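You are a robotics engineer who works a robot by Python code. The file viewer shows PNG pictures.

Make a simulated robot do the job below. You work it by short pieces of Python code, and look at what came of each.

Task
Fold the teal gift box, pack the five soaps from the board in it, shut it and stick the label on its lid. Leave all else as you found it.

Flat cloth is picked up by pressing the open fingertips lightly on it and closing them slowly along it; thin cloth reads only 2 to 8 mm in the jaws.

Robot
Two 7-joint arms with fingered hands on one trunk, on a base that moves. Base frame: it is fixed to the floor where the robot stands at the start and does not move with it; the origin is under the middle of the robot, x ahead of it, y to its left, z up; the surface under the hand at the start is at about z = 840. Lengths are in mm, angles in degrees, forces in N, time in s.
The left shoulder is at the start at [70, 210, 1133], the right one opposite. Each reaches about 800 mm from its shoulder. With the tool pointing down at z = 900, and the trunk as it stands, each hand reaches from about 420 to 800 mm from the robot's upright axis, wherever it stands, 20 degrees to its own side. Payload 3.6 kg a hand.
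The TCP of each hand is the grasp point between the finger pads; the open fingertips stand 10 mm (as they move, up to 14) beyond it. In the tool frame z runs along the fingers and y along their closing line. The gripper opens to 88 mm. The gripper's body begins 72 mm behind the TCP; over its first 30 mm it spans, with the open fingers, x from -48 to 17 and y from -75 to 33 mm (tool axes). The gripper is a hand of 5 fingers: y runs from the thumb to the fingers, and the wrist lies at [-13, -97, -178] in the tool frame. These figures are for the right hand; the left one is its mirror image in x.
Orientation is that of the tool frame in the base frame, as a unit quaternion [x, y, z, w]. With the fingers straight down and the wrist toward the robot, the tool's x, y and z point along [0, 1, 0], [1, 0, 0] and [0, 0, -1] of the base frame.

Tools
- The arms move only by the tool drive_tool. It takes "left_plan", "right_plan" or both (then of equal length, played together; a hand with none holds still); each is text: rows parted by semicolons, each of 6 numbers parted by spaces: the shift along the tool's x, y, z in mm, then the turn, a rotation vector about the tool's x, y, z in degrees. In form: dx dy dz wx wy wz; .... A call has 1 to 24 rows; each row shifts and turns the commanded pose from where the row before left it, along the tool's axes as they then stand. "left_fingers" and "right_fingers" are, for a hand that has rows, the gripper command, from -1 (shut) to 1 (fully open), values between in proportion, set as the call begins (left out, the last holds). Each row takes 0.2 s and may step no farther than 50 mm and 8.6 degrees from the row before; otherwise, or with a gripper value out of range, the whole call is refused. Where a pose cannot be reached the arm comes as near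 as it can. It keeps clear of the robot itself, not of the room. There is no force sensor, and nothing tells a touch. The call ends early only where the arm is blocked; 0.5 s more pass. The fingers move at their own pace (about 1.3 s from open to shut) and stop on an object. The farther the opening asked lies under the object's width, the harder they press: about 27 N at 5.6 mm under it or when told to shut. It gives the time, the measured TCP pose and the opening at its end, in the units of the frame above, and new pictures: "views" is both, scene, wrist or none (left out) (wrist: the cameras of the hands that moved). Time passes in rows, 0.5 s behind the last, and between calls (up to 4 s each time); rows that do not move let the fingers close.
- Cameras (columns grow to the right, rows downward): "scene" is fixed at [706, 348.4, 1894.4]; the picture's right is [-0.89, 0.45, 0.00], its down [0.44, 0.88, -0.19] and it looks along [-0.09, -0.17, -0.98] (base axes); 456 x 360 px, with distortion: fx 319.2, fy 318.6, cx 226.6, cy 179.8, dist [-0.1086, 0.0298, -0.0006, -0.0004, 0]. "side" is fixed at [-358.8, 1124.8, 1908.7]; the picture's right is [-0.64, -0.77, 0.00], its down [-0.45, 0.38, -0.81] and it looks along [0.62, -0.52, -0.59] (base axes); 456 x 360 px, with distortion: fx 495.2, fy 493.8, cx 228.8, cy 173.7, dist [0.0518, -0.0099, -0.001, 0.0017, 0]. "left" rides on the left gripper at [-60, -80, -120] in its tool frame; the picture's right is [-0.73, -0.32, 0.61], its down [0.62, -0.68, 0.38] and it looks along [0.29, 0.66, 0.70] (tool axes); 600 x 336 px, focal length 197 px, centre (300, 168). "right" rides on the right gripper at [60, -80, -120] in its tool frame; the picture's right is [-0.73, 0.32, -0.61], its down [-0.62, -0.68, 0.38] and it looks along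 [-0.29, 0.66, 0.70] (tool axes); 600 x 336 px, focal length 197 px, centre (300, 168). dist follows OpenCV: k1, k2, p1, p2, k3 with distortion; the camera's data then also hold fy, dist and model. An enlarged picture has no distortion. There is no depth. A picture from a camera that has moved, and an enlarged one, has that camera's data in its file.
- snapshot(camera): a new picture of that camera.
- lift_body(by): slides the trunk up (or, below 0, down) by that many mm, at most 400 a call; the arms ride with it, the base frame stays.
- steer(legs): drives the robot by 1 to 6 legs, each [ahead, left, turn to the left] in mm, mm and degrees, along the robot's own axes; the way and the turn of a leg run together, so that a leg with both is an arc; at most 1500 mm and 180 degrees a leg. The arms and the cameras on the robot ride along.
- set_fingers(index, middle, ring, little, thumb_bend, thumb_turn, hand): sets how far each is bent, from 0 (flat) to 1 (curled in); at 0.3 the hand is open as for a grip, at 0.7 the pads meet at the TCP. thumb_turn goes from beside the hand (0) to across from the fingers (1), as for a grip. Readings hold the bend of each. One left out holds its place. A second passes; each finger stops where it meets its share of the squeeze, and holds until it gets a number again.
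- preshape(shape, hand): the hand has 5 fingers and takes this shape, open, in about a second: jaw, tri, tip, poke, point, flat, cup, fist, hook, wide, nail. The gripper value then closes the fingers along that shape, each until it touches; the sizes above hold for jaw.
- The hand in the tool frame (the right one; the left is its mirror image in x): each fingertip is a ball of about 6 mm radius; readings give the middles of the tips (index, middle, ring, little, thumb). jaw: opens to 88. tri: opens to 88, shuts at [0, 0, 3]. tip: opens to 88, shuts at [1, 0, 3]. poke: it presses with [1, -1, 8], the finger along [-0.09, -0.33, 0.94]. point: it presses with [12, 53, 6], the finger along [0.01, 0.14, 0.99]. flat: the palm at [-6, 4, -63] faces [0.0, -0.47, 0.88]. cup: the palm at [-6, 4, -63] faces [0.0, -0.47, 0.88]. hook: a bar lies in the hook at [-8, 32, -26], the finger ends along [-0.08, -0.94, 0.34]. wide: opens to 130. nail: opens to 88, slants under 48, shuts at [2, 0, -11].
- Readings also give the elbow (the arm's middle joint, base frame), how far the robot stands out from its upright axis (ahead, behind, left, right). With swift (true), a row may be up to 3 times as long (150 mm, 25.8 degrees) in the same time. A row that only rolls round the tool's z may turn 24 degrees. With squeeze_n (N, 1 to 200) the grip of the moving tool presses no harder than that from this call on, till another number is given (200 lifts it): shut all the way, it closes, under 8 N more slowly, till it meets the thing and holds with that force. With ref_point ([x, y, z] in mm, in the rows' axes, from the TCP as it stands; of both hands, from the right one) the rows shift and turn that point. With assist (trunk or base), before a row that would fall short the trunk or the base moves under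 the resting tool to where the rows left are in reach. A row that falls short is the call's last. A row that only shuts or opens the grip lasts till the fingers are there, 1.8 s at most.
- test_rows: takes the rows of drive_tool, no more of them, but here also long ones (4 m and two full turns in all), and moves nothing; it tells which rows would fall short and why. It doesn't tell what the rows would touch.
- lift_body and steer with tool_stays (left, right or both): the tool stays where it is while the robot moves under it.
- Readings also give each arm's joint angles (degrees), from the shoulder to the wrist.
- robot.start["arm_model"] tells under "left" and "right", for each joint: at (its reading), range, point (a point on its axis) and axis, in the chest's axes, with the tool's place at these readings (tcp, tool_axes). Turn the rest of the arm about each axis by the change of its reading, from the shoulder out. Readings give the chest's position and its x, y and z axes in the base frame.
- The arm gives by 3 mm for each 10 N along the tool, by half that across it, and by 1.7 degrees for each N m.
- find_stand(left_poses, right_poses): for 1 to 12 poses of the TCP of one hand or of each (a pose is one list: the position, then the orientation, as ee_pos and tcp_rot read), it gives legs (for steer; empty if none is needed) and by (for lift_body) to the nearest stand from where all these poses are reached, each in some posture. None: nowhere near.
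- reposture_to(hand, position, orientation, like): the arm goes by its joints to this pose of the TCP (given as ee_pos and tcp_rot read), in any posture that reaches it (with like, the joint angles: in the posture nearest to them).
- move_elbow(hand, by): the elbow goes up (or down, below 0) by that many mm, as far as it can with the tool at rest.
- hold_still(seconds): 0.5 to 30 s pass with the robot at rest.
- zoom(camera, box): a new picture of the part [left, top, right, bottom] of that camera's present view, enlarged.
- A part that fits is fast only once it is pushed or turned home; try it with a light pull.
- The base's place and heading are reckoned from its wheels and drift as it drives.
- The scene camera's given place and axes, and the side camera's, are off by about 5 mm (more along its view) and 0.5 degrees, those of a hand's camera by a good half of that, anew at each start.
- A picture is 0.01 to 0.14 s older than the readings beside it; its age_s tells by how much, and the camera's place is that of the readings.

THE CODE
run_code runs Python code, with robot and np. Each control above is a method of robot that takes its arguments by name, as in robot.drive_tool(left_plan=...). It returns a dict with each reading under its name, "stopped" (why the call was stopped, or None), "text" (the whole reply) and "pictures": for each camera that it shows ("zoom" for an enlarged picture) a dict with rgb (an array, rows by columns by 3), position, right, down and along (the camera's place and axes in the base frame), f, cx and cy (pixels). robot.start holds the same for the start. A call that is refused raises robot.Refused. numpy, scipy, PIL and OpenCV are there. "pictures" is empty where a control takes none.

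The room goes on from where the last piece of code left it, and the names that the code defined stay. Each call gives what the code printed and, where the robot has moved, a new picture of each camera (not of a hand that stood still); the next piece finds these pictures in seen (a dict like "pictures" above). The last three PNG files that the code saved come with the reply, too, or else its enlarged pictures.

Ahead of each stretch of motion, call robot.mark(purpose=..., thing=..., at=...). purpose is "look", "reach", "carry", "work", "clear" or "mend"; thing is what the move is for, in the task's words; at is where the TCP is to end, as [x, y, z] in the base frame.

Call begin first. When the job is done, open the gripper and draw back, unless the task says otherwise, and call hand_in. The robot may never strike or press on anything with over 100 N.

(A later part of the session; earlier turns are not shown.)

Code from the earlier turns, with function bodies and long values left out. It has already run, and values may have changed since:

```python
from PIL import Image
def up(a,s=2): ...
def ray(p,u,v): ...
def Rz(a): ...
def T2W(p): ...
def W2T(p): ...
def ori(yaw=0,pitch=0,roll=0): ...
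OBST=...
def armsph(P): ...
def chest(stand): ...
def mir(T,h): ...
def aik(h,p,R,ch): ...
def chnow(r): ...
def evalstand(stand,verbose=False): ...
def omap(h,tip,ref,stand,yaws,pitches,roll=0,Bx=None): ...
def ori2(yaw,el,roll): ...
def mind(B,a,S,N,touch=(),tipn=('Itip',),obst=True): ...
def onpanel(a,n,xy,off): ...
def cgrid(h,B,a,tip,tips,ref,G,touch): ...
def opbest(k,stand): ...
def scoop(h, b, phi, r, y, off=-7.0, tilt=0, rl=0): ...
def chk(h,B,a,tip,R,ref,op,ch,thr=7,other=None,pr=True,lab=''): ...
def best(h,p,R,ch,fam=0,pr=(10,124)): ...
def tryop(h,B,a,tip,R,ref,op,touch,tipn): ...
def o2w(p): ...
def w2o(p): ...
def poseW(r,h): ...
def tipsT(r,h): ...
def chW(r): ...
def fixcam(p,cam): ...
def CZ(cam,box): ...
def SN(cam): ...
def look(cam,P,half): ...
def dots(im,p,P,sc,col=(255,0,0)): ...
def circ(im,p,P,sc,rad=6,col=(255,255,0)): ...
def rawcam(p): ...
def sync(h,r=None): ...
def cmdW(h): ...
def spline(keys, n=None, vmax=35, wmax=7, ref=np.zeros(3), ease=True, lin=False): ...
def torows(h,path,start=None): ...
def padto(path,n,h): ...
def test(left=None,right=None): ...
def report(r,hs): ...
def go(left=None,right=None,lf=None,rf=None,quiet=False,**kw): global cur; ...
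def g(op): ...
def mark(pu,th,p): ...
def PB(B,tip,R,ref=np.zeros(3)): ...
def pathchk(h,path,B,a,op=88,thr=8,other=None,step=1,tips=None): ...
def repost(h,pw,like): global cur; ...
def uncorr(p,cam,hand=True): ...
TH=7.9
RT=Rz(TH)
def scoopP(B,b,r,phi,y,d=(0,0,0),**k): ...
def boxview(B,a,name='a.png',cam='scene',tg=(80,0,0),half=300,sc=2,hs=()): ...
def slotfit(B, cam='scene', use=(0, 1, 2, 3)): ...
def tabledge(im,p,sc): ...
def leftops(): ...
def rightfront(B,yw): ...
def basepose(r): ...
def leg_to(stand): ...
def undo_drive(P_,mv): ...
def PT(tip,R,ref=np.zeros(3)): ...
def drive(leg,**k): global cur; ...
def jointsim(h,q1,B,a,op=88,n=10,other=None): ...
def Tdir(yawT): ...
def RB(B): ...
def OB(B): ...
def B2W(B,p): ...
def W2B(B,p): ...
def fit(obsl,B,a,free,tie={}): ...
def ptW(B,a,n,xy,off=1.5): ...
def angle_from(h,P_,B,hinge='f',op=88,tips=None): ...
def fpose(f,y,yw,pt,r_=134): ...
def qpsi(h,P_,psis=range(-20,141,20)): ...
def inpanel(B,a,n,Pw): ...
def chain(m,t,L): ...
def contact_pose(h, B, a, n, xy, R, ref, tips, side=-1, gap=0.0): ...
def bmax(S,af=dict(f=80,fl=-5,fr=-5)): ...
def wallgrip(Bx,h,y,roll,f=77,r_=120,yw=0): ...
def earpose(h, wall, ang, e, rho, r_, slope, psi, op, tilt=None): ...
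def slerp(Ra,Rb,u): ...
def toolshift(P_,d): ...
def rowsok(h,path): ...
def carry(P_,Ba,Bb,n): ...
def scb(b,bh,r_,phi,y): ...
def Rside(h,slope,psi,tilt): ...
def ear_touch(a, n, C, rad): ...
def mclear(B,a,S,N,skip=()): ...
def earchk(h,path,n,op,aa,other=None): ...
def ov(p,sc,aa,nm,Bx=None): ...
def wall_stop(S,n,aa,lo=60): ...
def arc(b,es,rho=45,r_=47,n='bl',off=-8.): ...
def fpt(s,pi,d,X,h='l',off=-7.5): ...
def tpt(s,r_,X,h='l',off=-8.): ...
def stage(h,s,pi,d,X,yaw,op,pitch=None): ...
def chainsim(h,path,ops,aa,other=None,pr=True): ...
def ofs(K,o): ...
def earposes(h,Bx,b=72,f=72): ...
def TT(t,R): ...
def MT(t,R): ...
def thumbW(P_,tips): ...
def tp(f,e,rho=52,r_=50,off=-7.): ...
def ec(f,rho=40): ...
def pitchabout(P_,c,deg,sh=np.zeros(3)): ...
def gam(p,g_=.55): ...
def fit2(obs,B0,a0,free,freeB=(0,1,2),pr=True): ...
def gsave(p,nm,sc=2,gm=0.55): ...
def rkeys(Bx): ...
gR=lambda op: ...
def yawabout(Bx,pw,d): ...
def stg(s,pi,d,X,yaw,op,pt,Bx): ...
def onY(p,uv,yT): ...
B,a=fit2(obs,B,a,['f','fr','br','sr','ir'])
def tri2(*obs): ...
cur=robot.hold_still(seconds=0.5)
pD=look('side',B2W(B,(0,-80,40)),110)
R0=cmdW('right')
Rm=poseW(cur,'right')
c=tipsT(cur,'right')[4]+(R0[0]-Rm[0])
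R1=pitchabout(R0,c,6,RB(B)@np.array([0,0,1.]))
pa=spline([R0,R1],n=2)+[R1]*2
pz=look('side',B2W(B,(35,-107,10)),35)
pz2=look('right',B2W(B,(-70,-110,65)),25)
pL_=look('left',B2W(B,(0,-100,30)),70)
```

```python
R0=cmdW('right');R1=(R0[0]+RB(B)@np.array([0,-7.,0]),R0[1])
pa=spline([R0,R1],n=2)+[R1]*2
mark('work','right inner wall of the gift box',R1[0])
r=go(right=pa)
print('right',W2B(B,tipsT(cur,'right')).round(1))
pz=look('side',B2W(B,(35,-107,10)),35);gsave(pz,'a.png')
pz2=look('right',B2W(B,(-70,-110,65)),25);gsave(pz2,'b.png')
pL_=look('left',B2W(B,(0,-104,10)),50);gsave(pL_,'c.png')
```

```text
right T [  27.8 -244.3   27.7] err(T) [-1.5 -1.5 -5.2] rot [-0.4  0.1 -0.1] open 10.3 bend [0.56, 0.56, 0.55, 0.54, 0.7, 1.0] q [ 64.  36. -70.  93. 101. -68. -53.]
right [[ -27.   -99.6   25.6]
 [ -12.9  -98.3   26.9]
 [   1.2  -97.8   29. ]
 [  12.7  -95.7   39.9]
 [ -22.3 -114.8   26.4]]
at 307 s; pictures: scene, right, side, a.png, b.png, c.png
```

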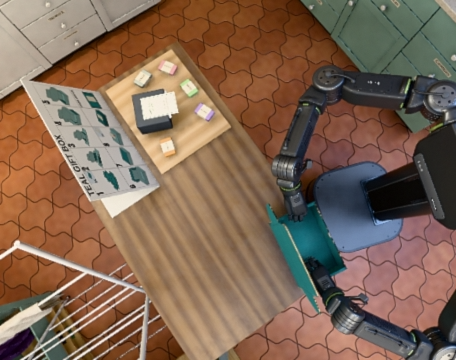

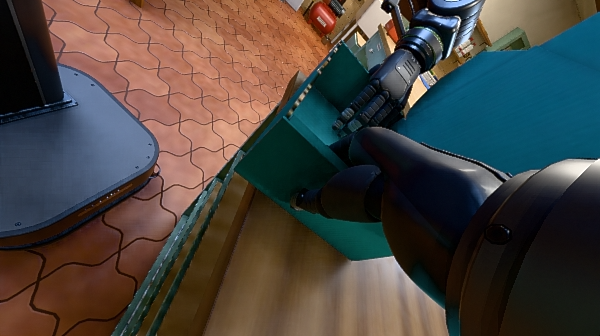

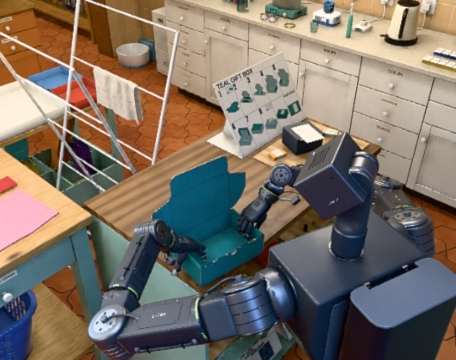

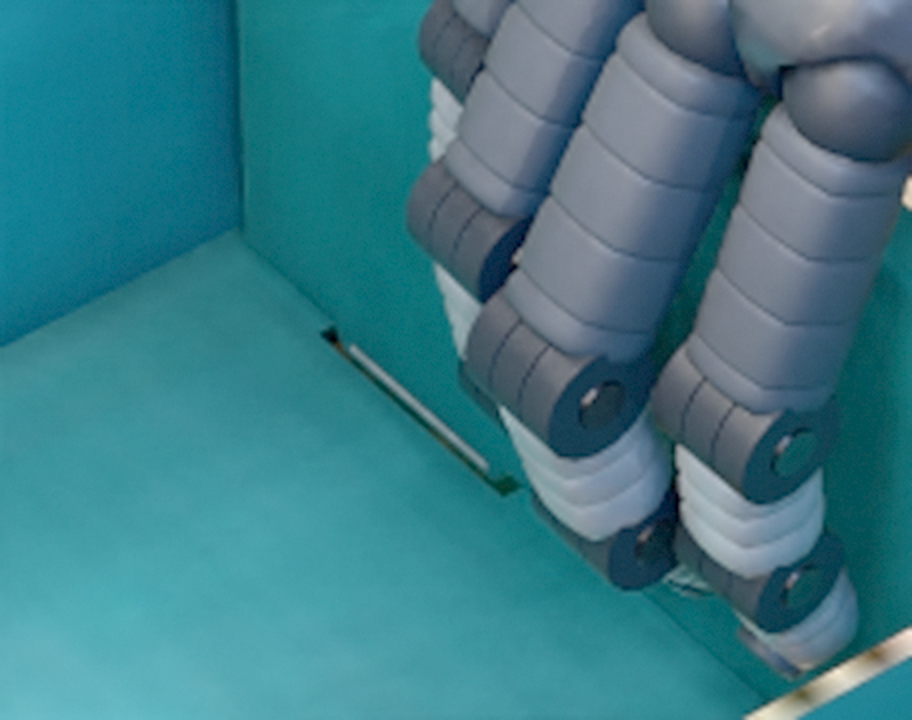

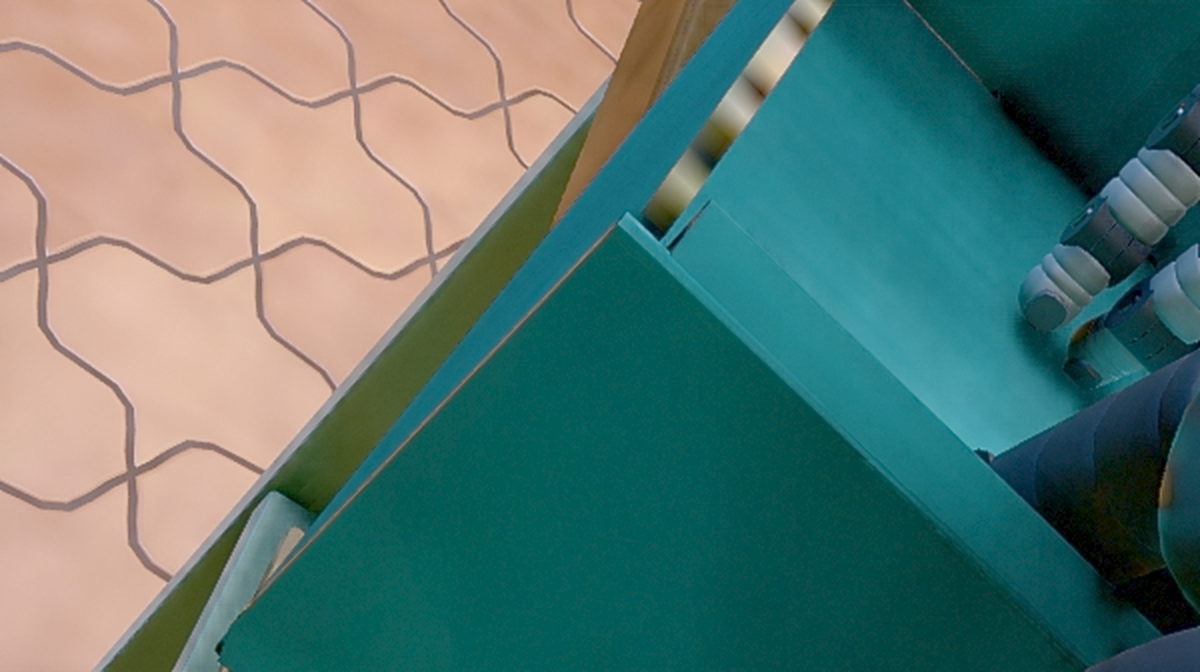

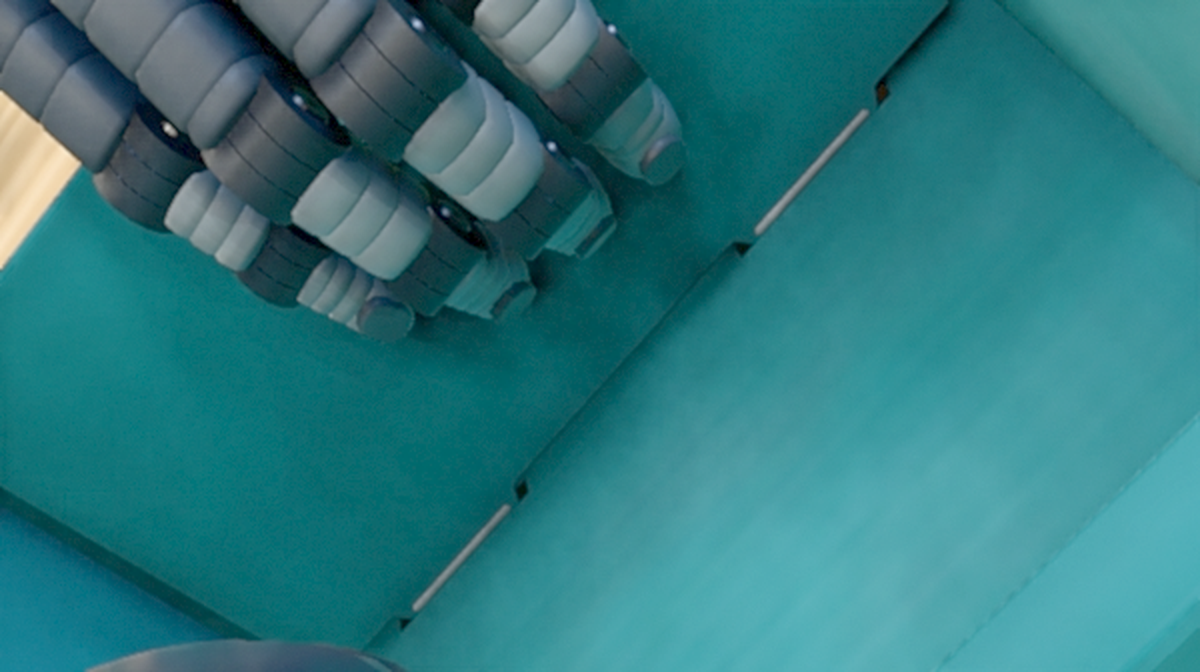

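```python
R0=cmdW('right');R1=(R0[0]+np.array([0,0,-22.]),R0[1])
pa=spline([R0,R1],n=5)+[R1]
mark('work','right inner wall of the gift box',R1[0])
r=go(right=pa,rf=-1,squeeze_n=10)
print('right',W2B(B,tipsT(cur,'right')).round(1))
pz=look('side',B2W(B,(35,-107,10)),35);gsave(pz,'a.png')
pz2=look('right',B2W(B,(-45,-110,70)),40);gsave(pz2,'b.png')
pL_=look('left',B2W(B,(0,-104,10)),50);gsave(pL_,'c.png')
```

```text
right T [  29.4 -242.8   17.7] err(T) [0.1 0.1 6.8] rot [-0.3 -1.3  0.3] open 10.3 bend [0.56, 0.55, 0.56, 0.53, 0.32, 1.0] q [ 63.  36. -70.  92. 100. -67. -55.]
right [[ -25.7  -97.8   15.5]
 [ -11.3  -95.1   17.5]
 [   2.1  -96.5   19.8]
 [  15.2  -92.7   29.9]
 [ -21.4 -114.7   16.1]]
at 309 s; pictures: scene, right, side, a.png, b.png, c.png
```

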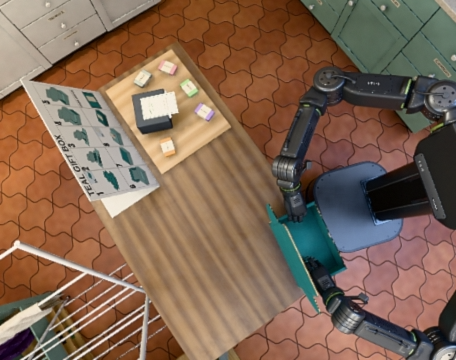

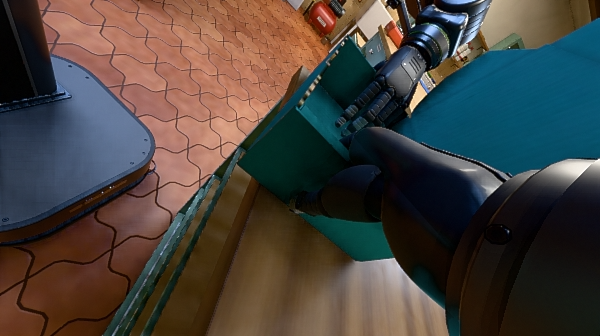

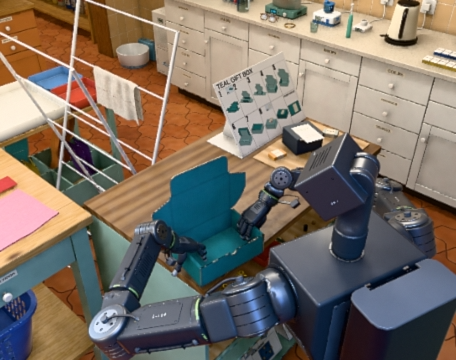

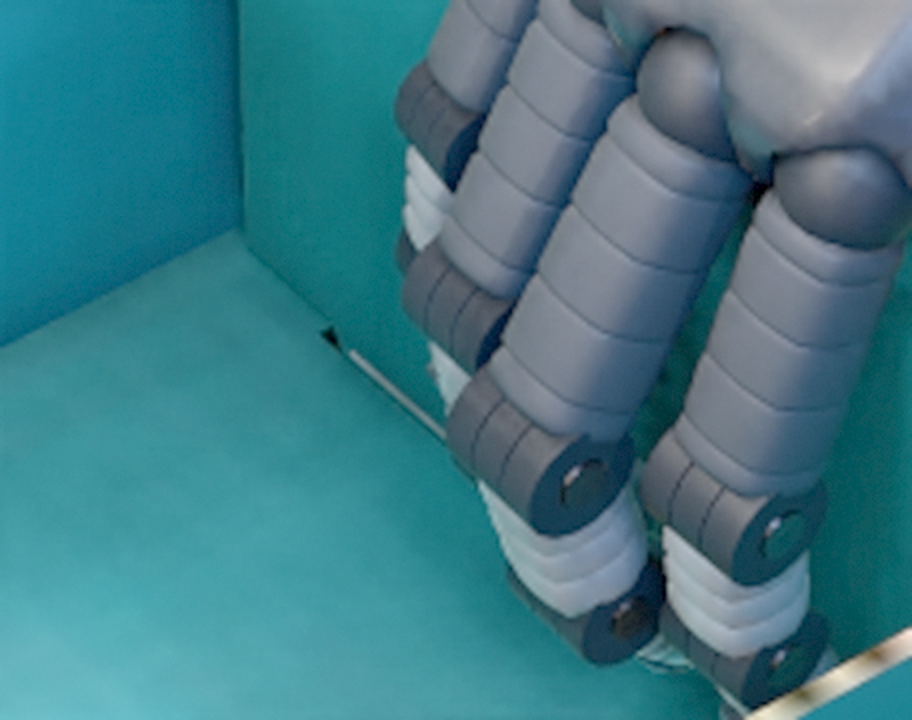

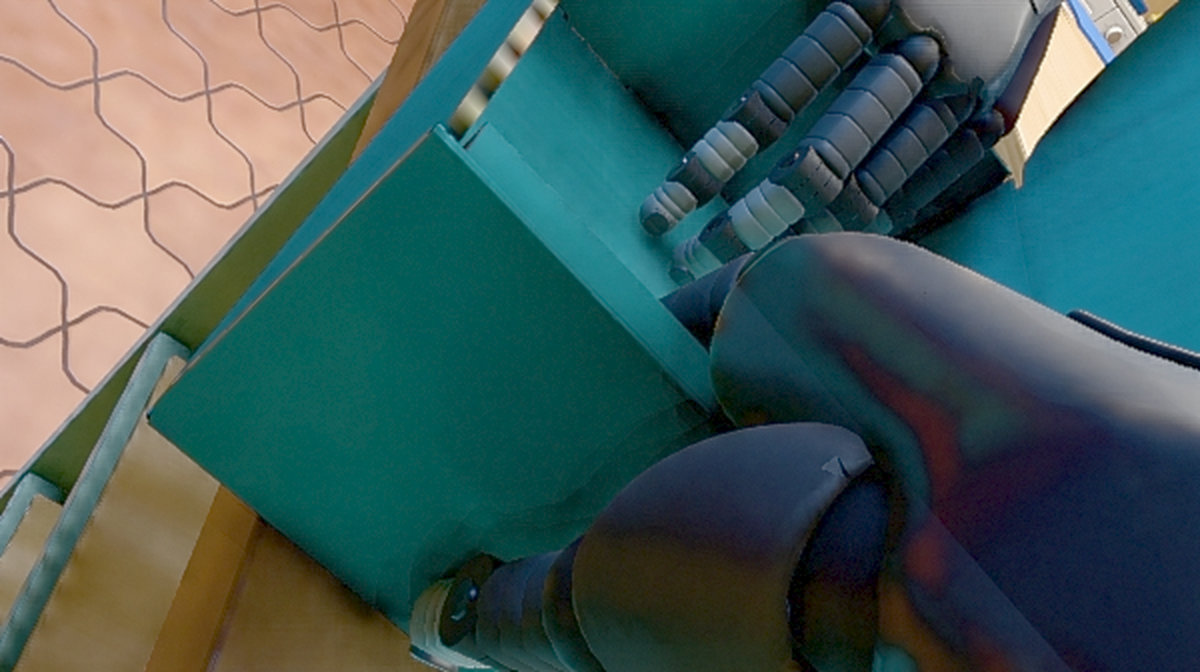

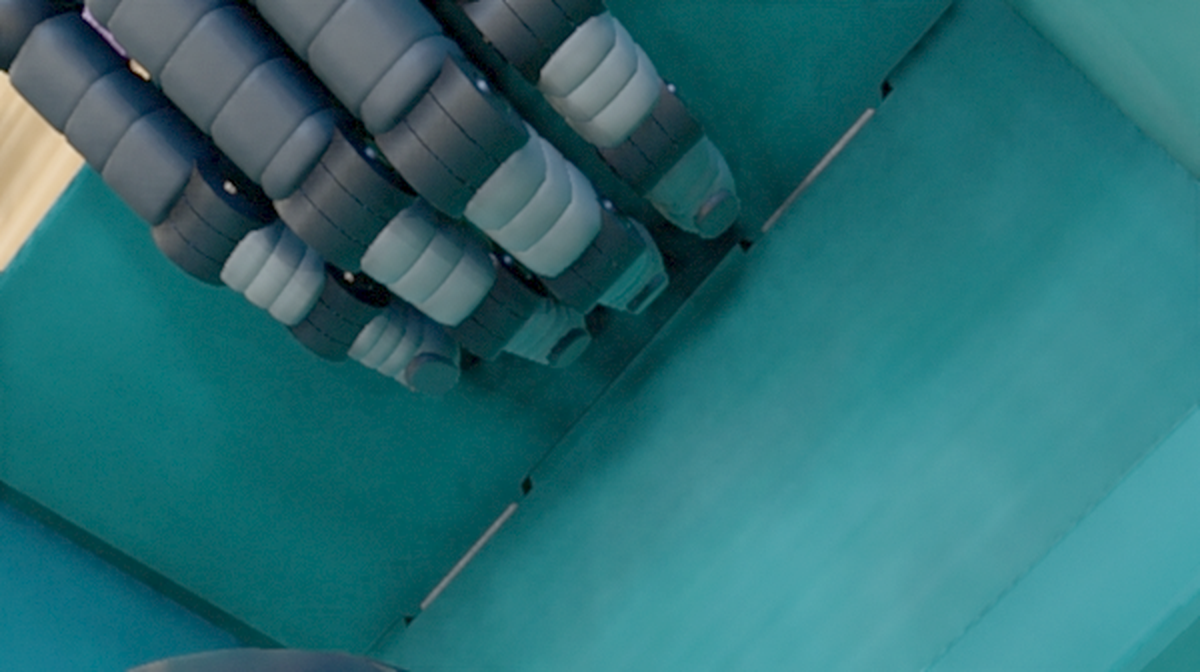

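```python
pA0=look('left',B2W(B,(-39,-104,3)),24);gsave(pA0,'a.png')
R0=cmdW('right');R1=(R0[0]+np.array([0,0,-8.]),R0[1])
pa=spline([R0,R1],n=2)+[R1]*2
mark('work','right inner wall of the gift box',R1[0])
r=go(right=pa,rf=-1,squeeze_n=20)
print('right',W2B(B,tipsT(cur,'right')).round(1))
pA1=look('left',B2W(B,(-39,-104,3)),24);gsave(pA1,'b.png')
pz2=look('side',B2W(B,(-72,-108,70)),22);gsave(pz2,'c.png')
```

```text
right T [  29.6 -242.5   15.6] err(T) [ 0.3  0.4 12.7] rot [-0.4 -1.8  0.3] open 9.3 bend [0.57, 0.57, 0.56, 0.54, 0.32, 1.0] q [ 63.  36. -70.  92. 100. -67. -55.]
right [[ -25.4  -97.4   13.2]
 [ -11.7  -96.2   15.2]
 [   2.2  -96.2   17.9]
 [  14.1  -92.6   29.7]
 [ -20.9 -115.1   15. ]]
at 311 s; pictures: scene, side, a.png, b.png, c.png
```

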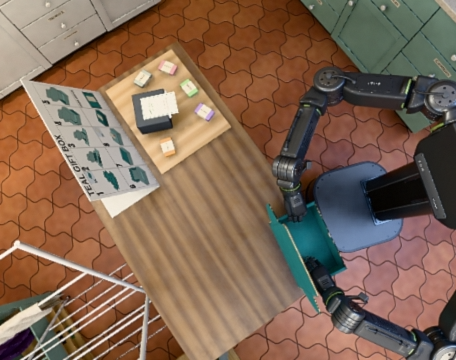

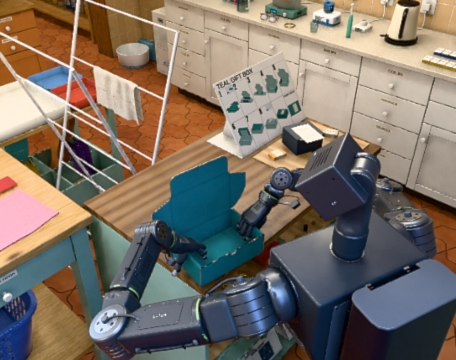

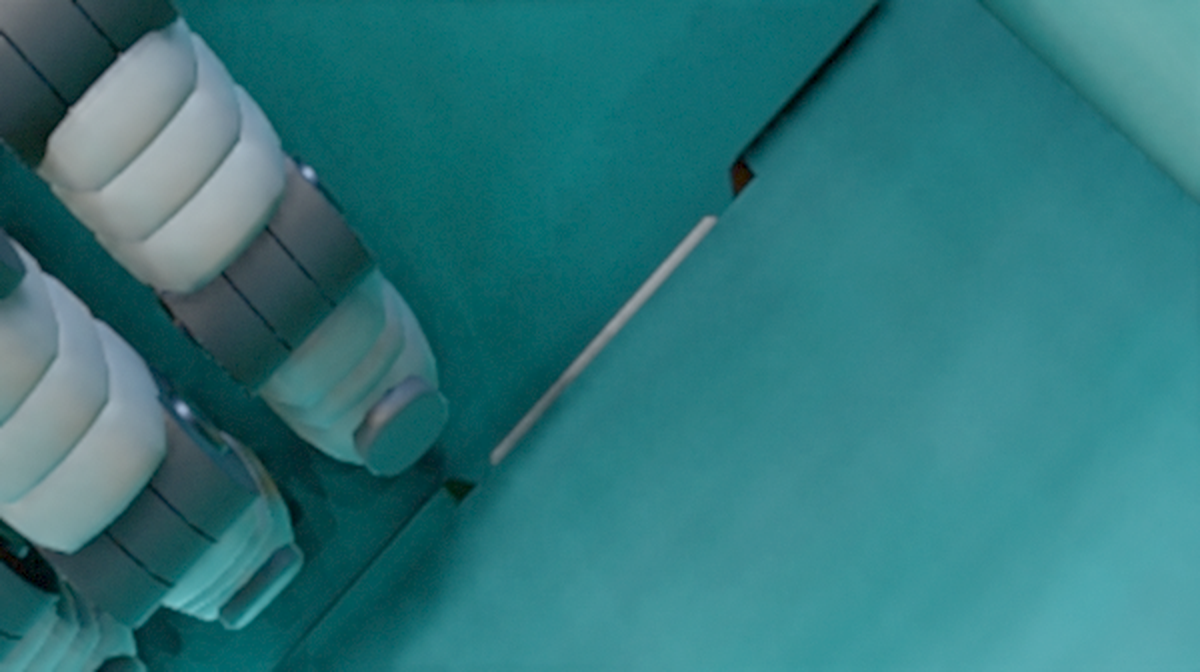

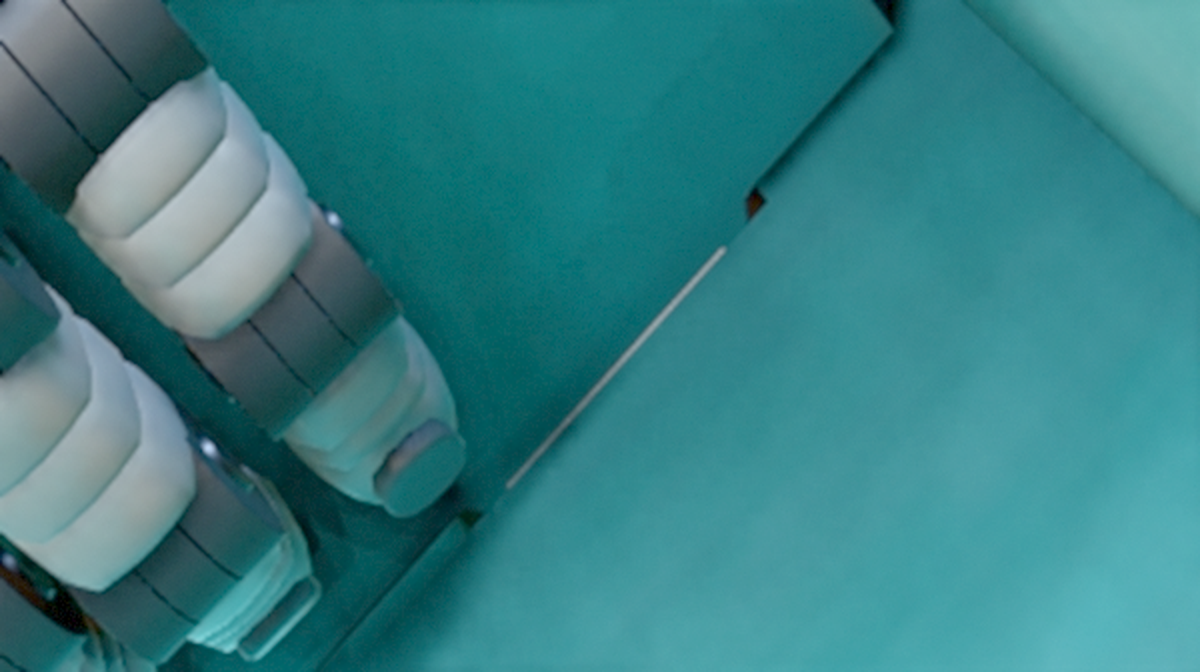

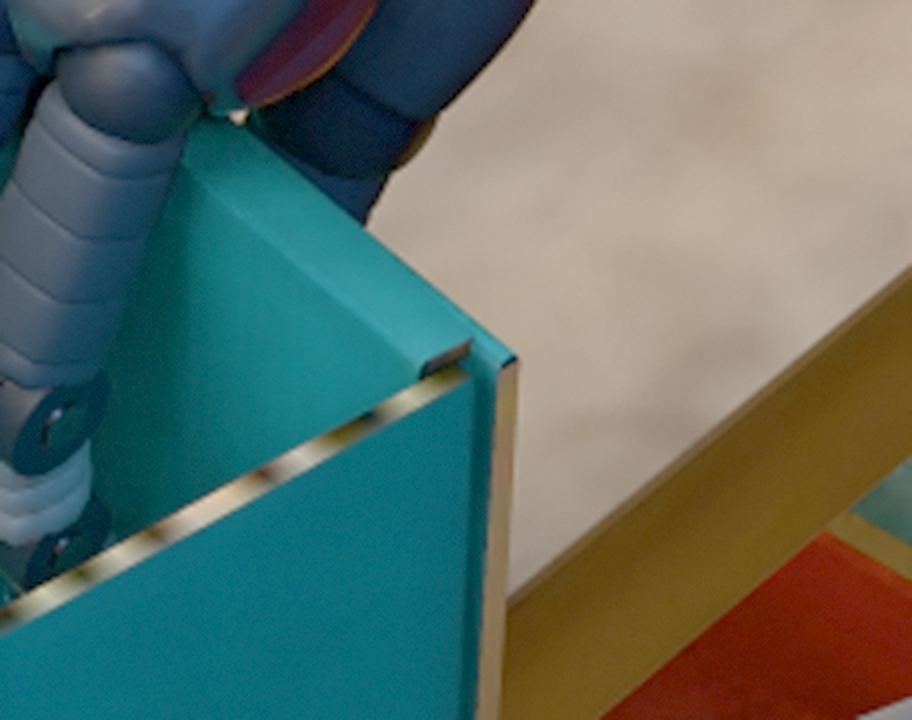

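```python
pA2=look('right',B2W(B,(-39,108,3)),24);gsave(pA2,'a.png',gm=0.45)
print(W2B(B,pA2['position']).round(),W2B(B,pA1['position']).round(),pA2['f'],pA1['f'])
pz2=look('side',B2W(B,(-72,112,70)),22);gsave(pz2,'b.png')
pz3=look('scene',B2W(B,(0,0,30)),150);gsave(pz3,'c.png')
```

```text
[ -83. -207.  128.] [-54. 182. 124.] 2138.5 1949.8
at 311 s; pictures: a.png, b.png, c.png
```

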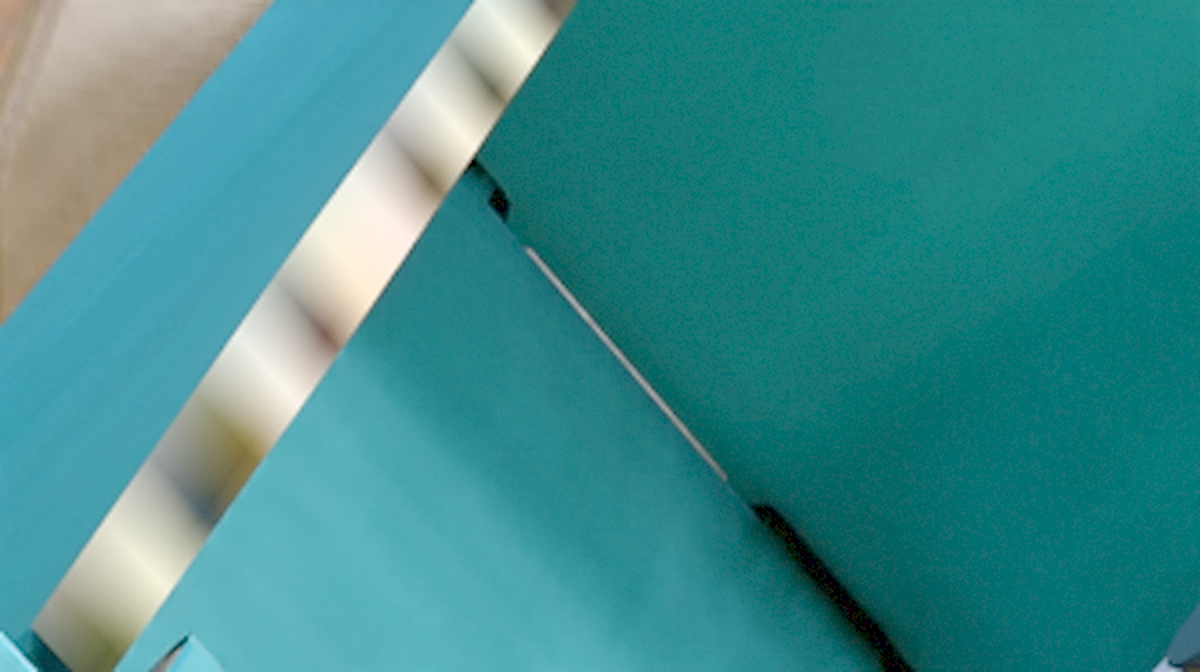

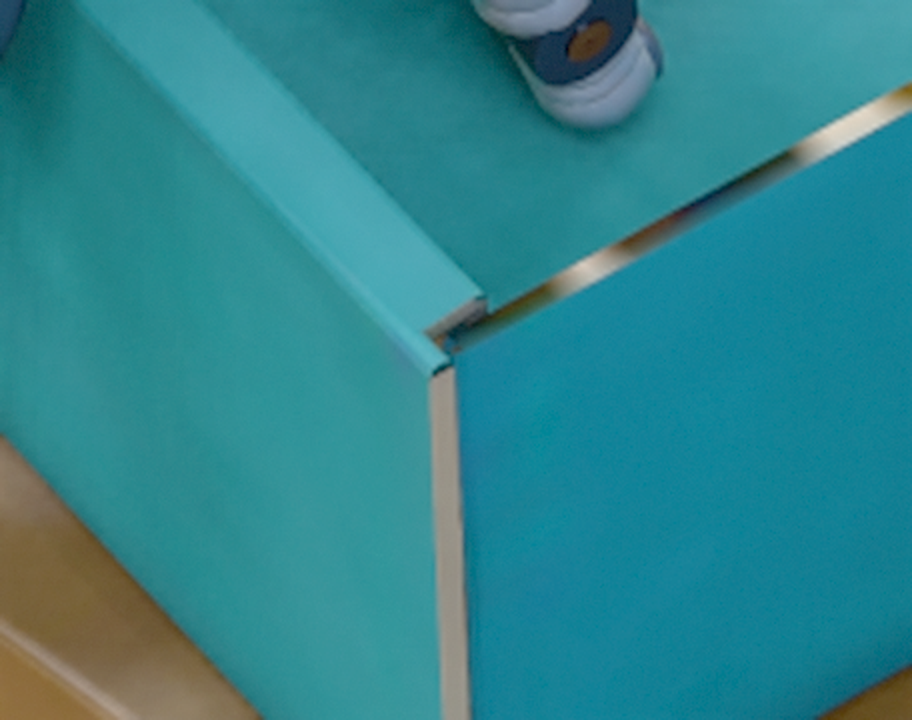

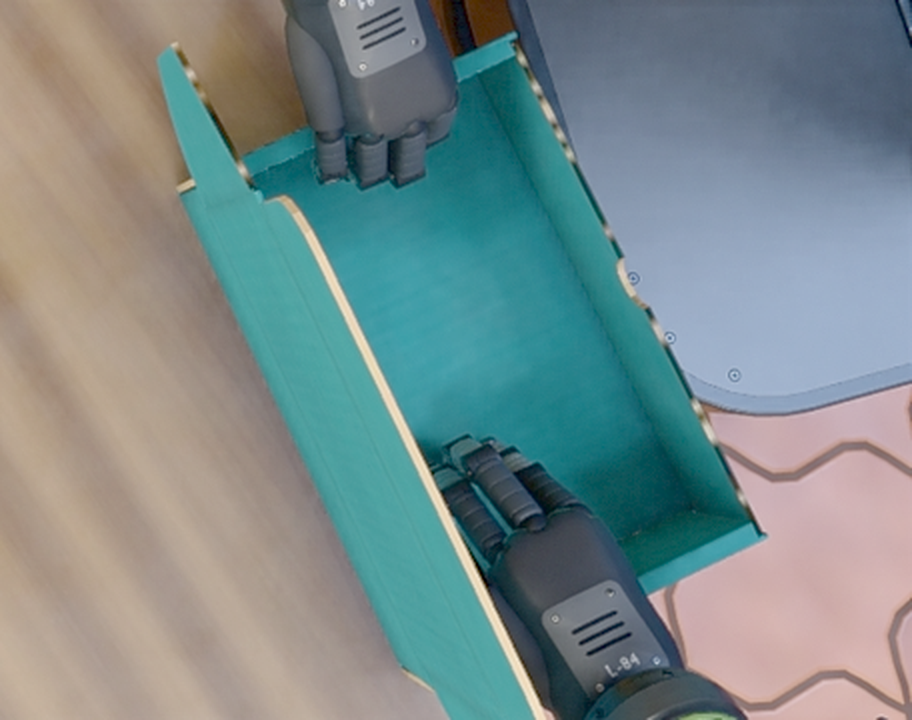

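```python
R0=cmdW('right');R1=(R0[0]+np.array([0,0,15.]),R0[1])
mark('work','right inner wall of the gift box',R1[0])
r=go(right=spline([R0,R1],n=2))
pSo=look('scene',T2W([160,-780,20]),230);up(pSo['rgb'],2).save('a.png')
pDo=look('side',T2W([160,-780,20]),200);up(pDo['rgb'],2).save('b.png')
pC=look('side',T2W([440,-760,150]),190);up(pC['rgb'],2).save('c.png')
```

```text
right T [  29.2 -243.3   19.3] err(T) [-0.1 -0.5  1.4] rot [-0.9 -0.8  0.5] open 9.4 bend [0.57, 0.56, 0.56, 0.54, 0.32, 1.0] q [ 64.  36. -71.  92. 100. -67. -54.]
at 312 s; pictures: scene, side, a.png, b.png, c.png
```

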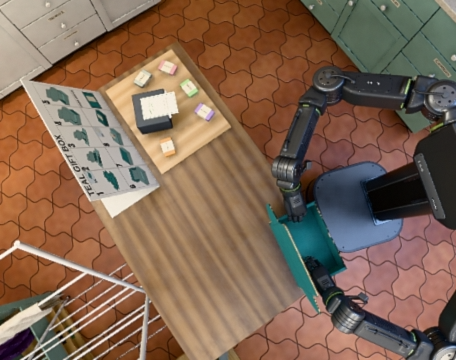

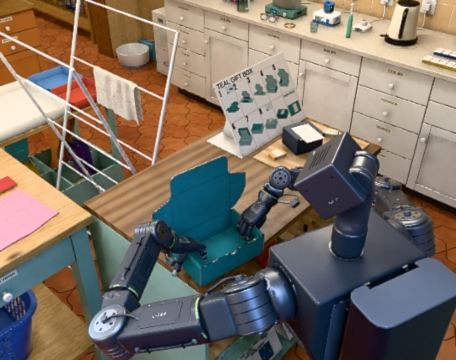

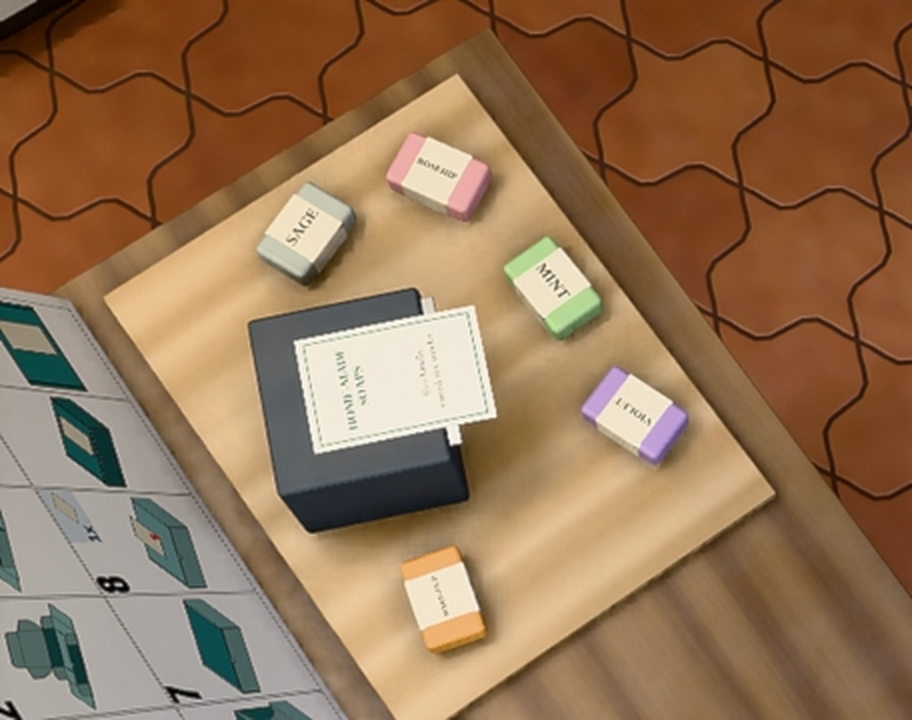

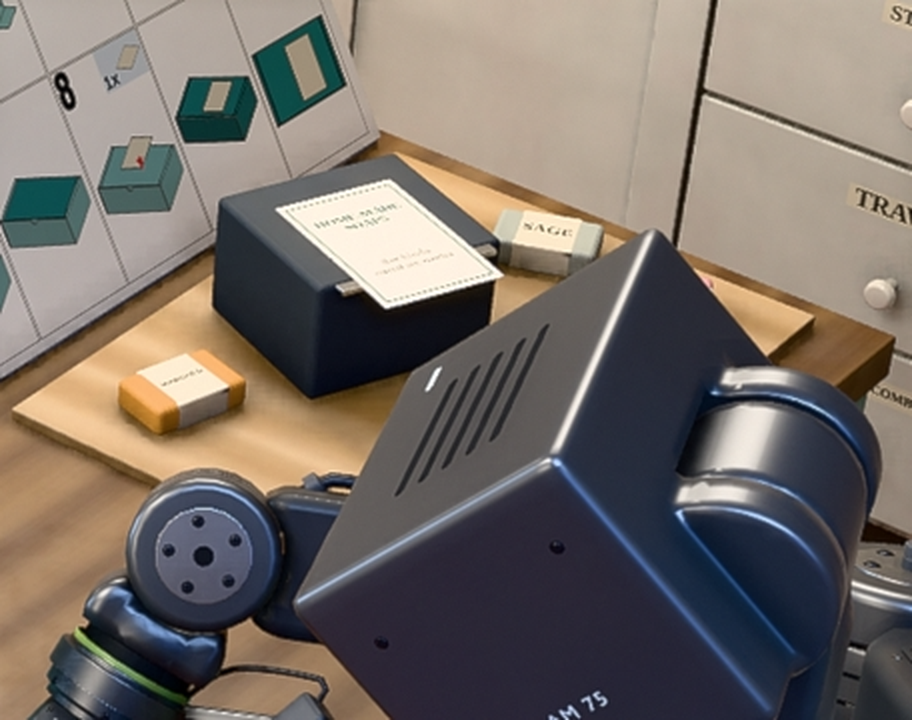

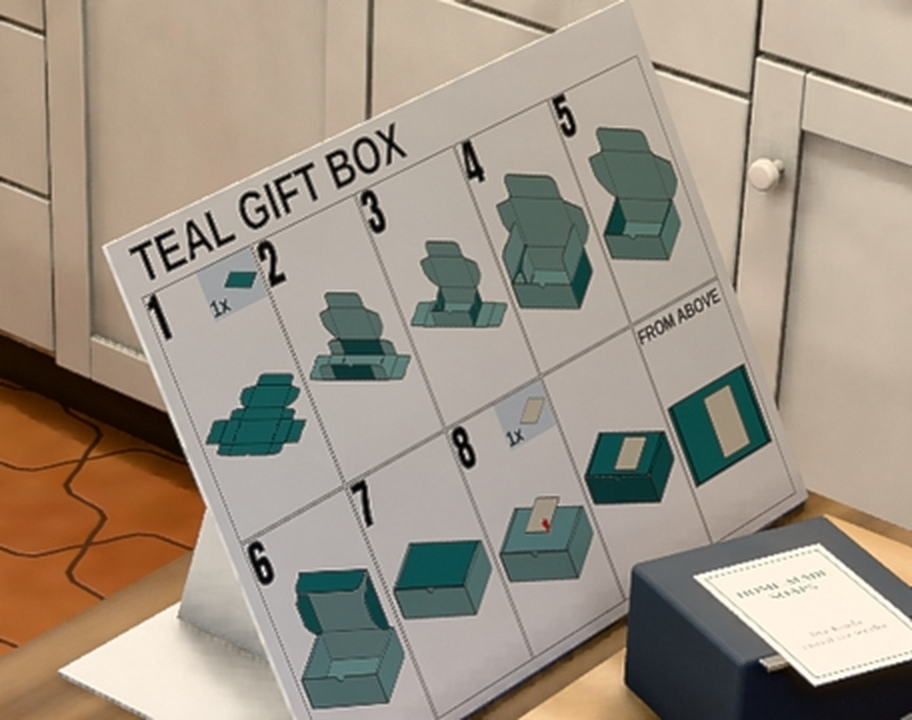

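```python
for nm,o in (('board BR',[(pSo,2,(104,297)),(pDo,2,(372,147))]),('board FR',[(pSo,2,(458,74)),(pDo,2,(814,319))]),
  ('label NL',[(pSo,2,(497,418)),(pDo,2,(387,310))]),('label NR',[(pSo,2,(475,306)),(pDo,2,(504,275))]),('label FL',[(pSo,2,(315,453)),(pDo,2,(276,208))]),('label FR',[(pSo,2,(294,340)),(pDo,2,(392,179))]),
  ('disp top FL',[(pSo,2,(278,494)),(pDo,2,(219,200))]),('disp top FR',[(pSo,2,(249,322)),(pDo,2,(397,155))]),('disp bot NL',[(pSo,2,(469,499)),(pDo,2,(311,398))]),('disp bot FL',[(pSo,2,(310,533)),(pDo,2,(214,308))]),
  ('marigold txt',[(pSo,2,(440,595)),(pDo,2,(182,377))]),('sage txt',[(pSo,2,(303,227)),(pDo,2,(548,230))])):
    X,e=tri2(*o);print(nm,W2T(X).round(1),e)
rough={'marigold':(258,-657),'violet':(86,-694),'mint':(82,-802),'rosehip':(93,-907),'sage':(200,-932)}
PZ={};tiles=[]
for k,(x,y) in rough.items():
    p=look('scene',T2W([x,y,30]),55);PZ[k]=p;tiles.append(p['rgb'])
im=Image.fromarray(np.vstack([np.hstack(tiles[:3]),np.hstack(tiles[3:]+[tiles[0]*0])]));im.save('a.png')
```

```text
board BR [ 336.4 -957.3   17.2] [7.2, 7.2]
board FR [  43.7 -976.3    4.9] [1.9, 1.9]
label NL [ 167.5 -712.9   81. ] [0.3, 0.3]
label NR [ 138.8 -782.6   83.3] [0.7, 0.7]
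label FL [ 273.6 -755.8   83.8] [0.6, 0.6]
label FR [ 245.  -827.9   82.7] [0.6, 0.6]
disp top FL [ 306.8 -747.6   79.6] [0.9, 0.9]
disp top FR [ 261.7 -856.4   79.8] [0.2, 0.2]
disp bot NL [ 206.3 -706.5    9.8] [0.6, 0.6]
disp bot FL [ 305.4 -747.1    7.8] [0.3, 0.3]
marigold txt [ 258.1 -655.5   25.9] [0.8, 0.8]
sage txt [ 195.7 -926.1   25.3] [1.0, 1.0]
at 312 s; pictures: a.png
```

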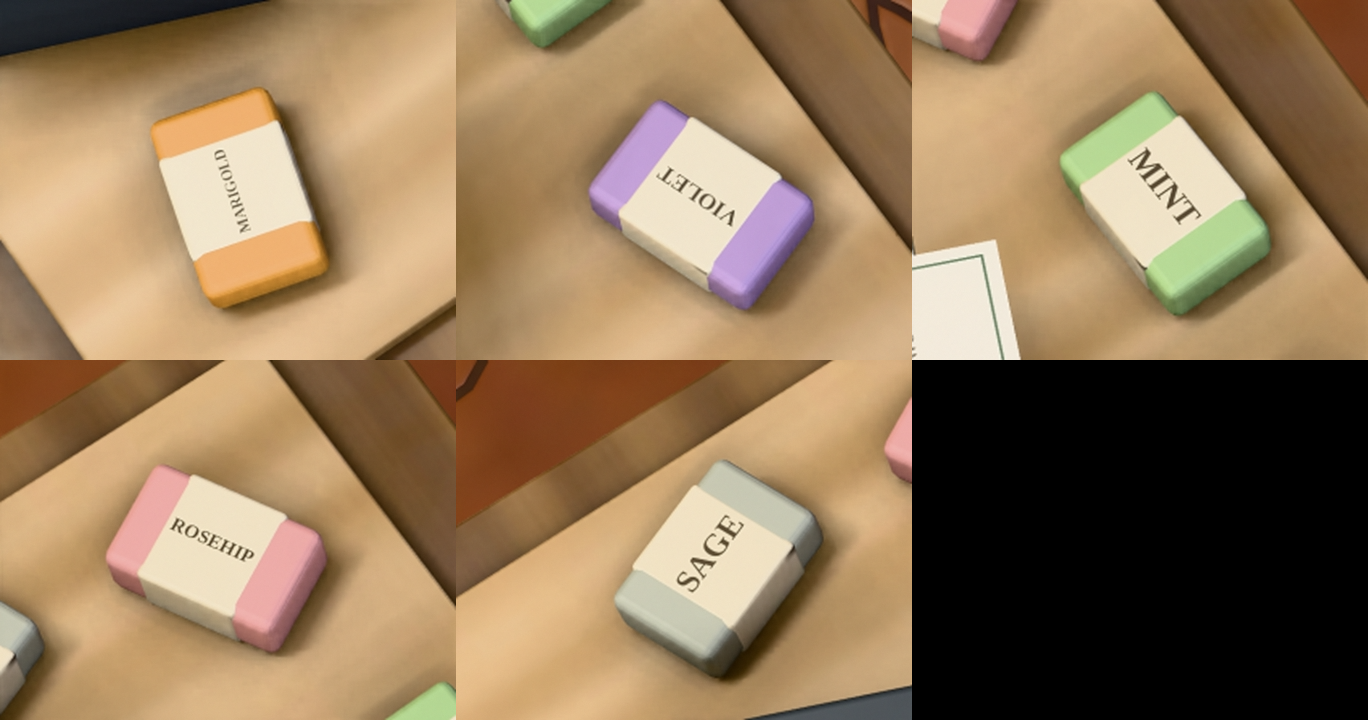

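```python
def onzT(p,uv,zT,sc=1):
    u=(np.array(uv,float)+.5)/sc-.5;o=W2T(p['position']);d=np.array(ray(p,*u)).ravel()[-3:]@RT;return o+d*(zT-o[2])/d[2]
band={'marigold':((0,0),[(160,160),(279,120),(313,222),(195,261)],[(208,101),(264,284)]),'violet':((456,0),[(620,207),(690,117),(782,181),(712,272)],[(622,143),(778,250)]),
 'mint':((912,0),[(1082,187),(1182,116),(1245,199),(1146,268)],[(1106,120),(1218,264)]),'rosehip':((0,360),[(140,572),(193,474),(287,516),(236,615)],[(132,510),(295,583)]),'sage':((456,360),[(697,485),(796,544),(733,629),(633,570)],[(768,484),(664,626)])}
SOAP={}
for k,(o,c,e) in band.items():
    Q=np.array([onzT(PZ[k],np.array(x)-o,26) for x in c]);Ee=np.array([onzT(PZ[k],np.array(x)-o,25) for x in e])
    w=(Q[1]-Q[0]+Q[2]-Q[3])/2;l=(Q[3]-Q[0]+Q[2]-Q[1])/2
    hw=(np.degrees(np.arctan2(w[1],w[0]))+90)%180-90;hl=(np.degrees(np.arctan2(l[1],l[0])))%180-90
    SOAP[k]=(Q.mean(0)[:2],(hw+hl)/2 if abs(hw-hl)<20 else hw)
    print(k,Q.mean(0).round(1),'width',np.linalg.norm(w).round(1),'band',np.linalg.norm(l).round(1),'len',np.linalg.norm(Ee[1]-Ee[0]).round(1),'pinch heading',round(hw,1),round(hl,1))
print('board',[onzT(pSo,u,7,2).round() for u in ((104,297),(458,74),(776,492))],onzT(pDo,(12,410),7,2).round())
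print('table corner',onzT(pSo,(489,30),0,2).round())
print('disp',[onzT(pSo,u,80,2).round() for u in ((249,322),(416,288),(278,494))],onzT(pSo,(469,499),8,2).round())
print('card base',onzT(pC,(805,497),0,2).round(),onzT(pC,(440,722),0,2).round())
```

```text
marigold [ 256.6 -654.6   26. ] width 39.1 band 35.4 len 63.2 pinch heading -15.1 -14.6
violet [  83.4 -690.2   26. ] width 37.0 band 36.1 len 60.8 pinch heading 20.0 19.1
mint [  78.5 -796.7   26. ] width 38.9 band 34.6 len 61.0 pinch heading 3.3 2.0
rosehip [  97.3 -910.3   26. ] width 38.5 band 34.9 len 60.0 pinch heading 31.5 29.9
sage [ 194.7 -924.9   26. ] width 39.3 band 35.6 len 59.1 pinch heading -66.4 -66.9
board [array([ 333., -971.,    7.]), array([  43., -977.,    7.]), array([  34., -597.,    7.])] [ 325. -588.    7.]
table corner [   5. -998.    0.]
disp [array([ 262., -856.,   80.]), array([ 162., -816.,   80.]), array([ 306., -748.,   80.])] [ 206. -708.    8.]
card base [ 360. -987.    0.] [ 363. -662.    0.]
at 312 s; pictures: none, as the robot has not moved
```

```python
OBST['card']=((355,-1000,0),(560,-520,300));OBST['board']=((34,-977,0),(333,-588,7))
bp,bh=basepose(cur);st0=np.r_[W2T(bp)[:2],bh-TH];print(st0.round(1))
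pS=look('scene',B2W(B,(0,0,30)),190);up(pS['rgb'],2).save('a.png');pD=look('side',B2W(B,(0,0,50)),170);up(pD['rgb'],2).save('b.png')
def ride(st):
    d=st[2]-st0[2];return np.r_[np.array(st[:2])+Rz(d)[:2,:2]@(B[:2]-st0[:2]),B[2]+d]
def soappose(k,z=17,dx=4):
    c,h=SOAP[k];return PT((c[0],c[1],z),ori(h,0,0),np.array([-dx,0,0.]))
def allposes(Bx):
    Rr=[soappose(k) for k in SOAP]+[soappose('sage',110),soappose('marigold',110)]
    Rr+=[PB(Bx,(0,y,z),ori(0,0,0)) for y,z in((68,13),(-52,13),(68,105),(-52,105))]
    Rr+=[PT((160,-751,82),ori(-22,80,0)),PB(Bx,(-50,0,90),ori(0,70,0))]
    Rr+=[PB(Bx,(75,-150,165),Rside('right',0,70,0)) if False else PB(Bx,(50,-40,270),ori(0,15,0)),PB(Bx,(-100,-30,80),ori(10,55,0))]
    return Rr
res_=[]
for x in (-420,-400,-380):
  for y in (-380,-410,-440,-470):
    for hd in (-20,-10,0):
      for z in (1080,1131,1180):
        Bx=ride((x,y,hd));ch=chest([x,y,hd,z]);m=[best('right',*k,ch)[0] for k in allposes(Bx)]
        res_.append((round(float(min(m))),x,y,hd,z,Bx.round().tolist(),np.round(m).astype(int).tolist()))
res_.sort(reverse=True)
for x in res_[:14]:print(x)
```

```text
[-408.3  -31.3  -19.7]
(16, -380, -380, 0, 1180, [104.0, -311.0, 10.0], [33, 28, 35, 36, 24, 17, 27, 16, 22, 17, 23, 40, 29, 20, 16])
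(16, -380, -380, -10, 1180, [108.0, -396.0, -0.0], [35, 35, 41, 35, 26, 20, 30, 16, 22, 17, 23, 40, 29, 20, 16])
(16, -380, -410, -10, 1180, [108.0, -426.0, -0.0], [33, 33, 37, 40, 24, 17, 28, 16, 22, 17, 23, 40, 29, 20, 16])
(16, -380, -410, -20, 1180, [98.0, -511.0, -10.0], [28, 41, 42, 37, 26, 20, 30, 16, 22, 17, 23, 38, 29, 20, 16])
(16, -380, -440, -20, 1180, [98.0, -541.0, -10.0], [25, 40, 40, 41, 23, 18, 27, 16, 22, 17, 23, 36, 29, 20, 16])
(16, -400, -380, 0, 1180, [84.0, -311.0, 10.0], [34, 32, 39, 35, 25, 18, 28, 16, 22, 17, 23, 39, 29, 20, 16])
(16, -400, -380, -10, 1180, [88.0, -396.0, -0.0], [36, 40, 44, 34, 28, 20, 31, 16, 22, 17, 23, 39, 29, 20, 16])
(16, -400, -410, -10, 1180, [88.0, -426.0, -0.0], [35, 38, 42, 38, 25, 18, 30, 16, 22, 17, 23, 39, 29, 20, 16])
(16, -400, -440, -10, 1180, [88.0, -456.0, -0.0], [33, 36, 39, 42, 22, 17, 29, 16, 22, 17, 23, 38, 29, 20, 16])
(16, -420, -380, 0, 1180, [64.0, -311.0, 10.0], [36, 37, 43, 34, 27, 19, 30, 16, 22, 17, 23, 39, 29, 20, 16])
(16, -420, -410, 0, 1180, [64.0, -341.0, 10.0], [34, 34, 39, 38, 25, 18, 29, 16, 22, 17, 23, 41, 29, 20, 16])
(16, -420, -410, -10, 1180, [68.0, -426.0, -0.0], [36, 43, 42, 37, 25, 20, 31, 16, 22, 17, 23, 39, 29, 20, 16])
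(16, -420, -440, -10, 1180, [68.0, -456.0, -0.0], [34, 41, 40, 41, 23, 18, 30, 16, 22, 17, 23, 37, 29, 20, 16])
(16, -420, -470, -10, 1180, [68.0, -486.0, -0.0], [30, 40, 37, 44, 21, 16, 30, 16, 22, 17, 23, 35, 29, 20, 16])
at 312 s; pictures: a.png, b.png
```

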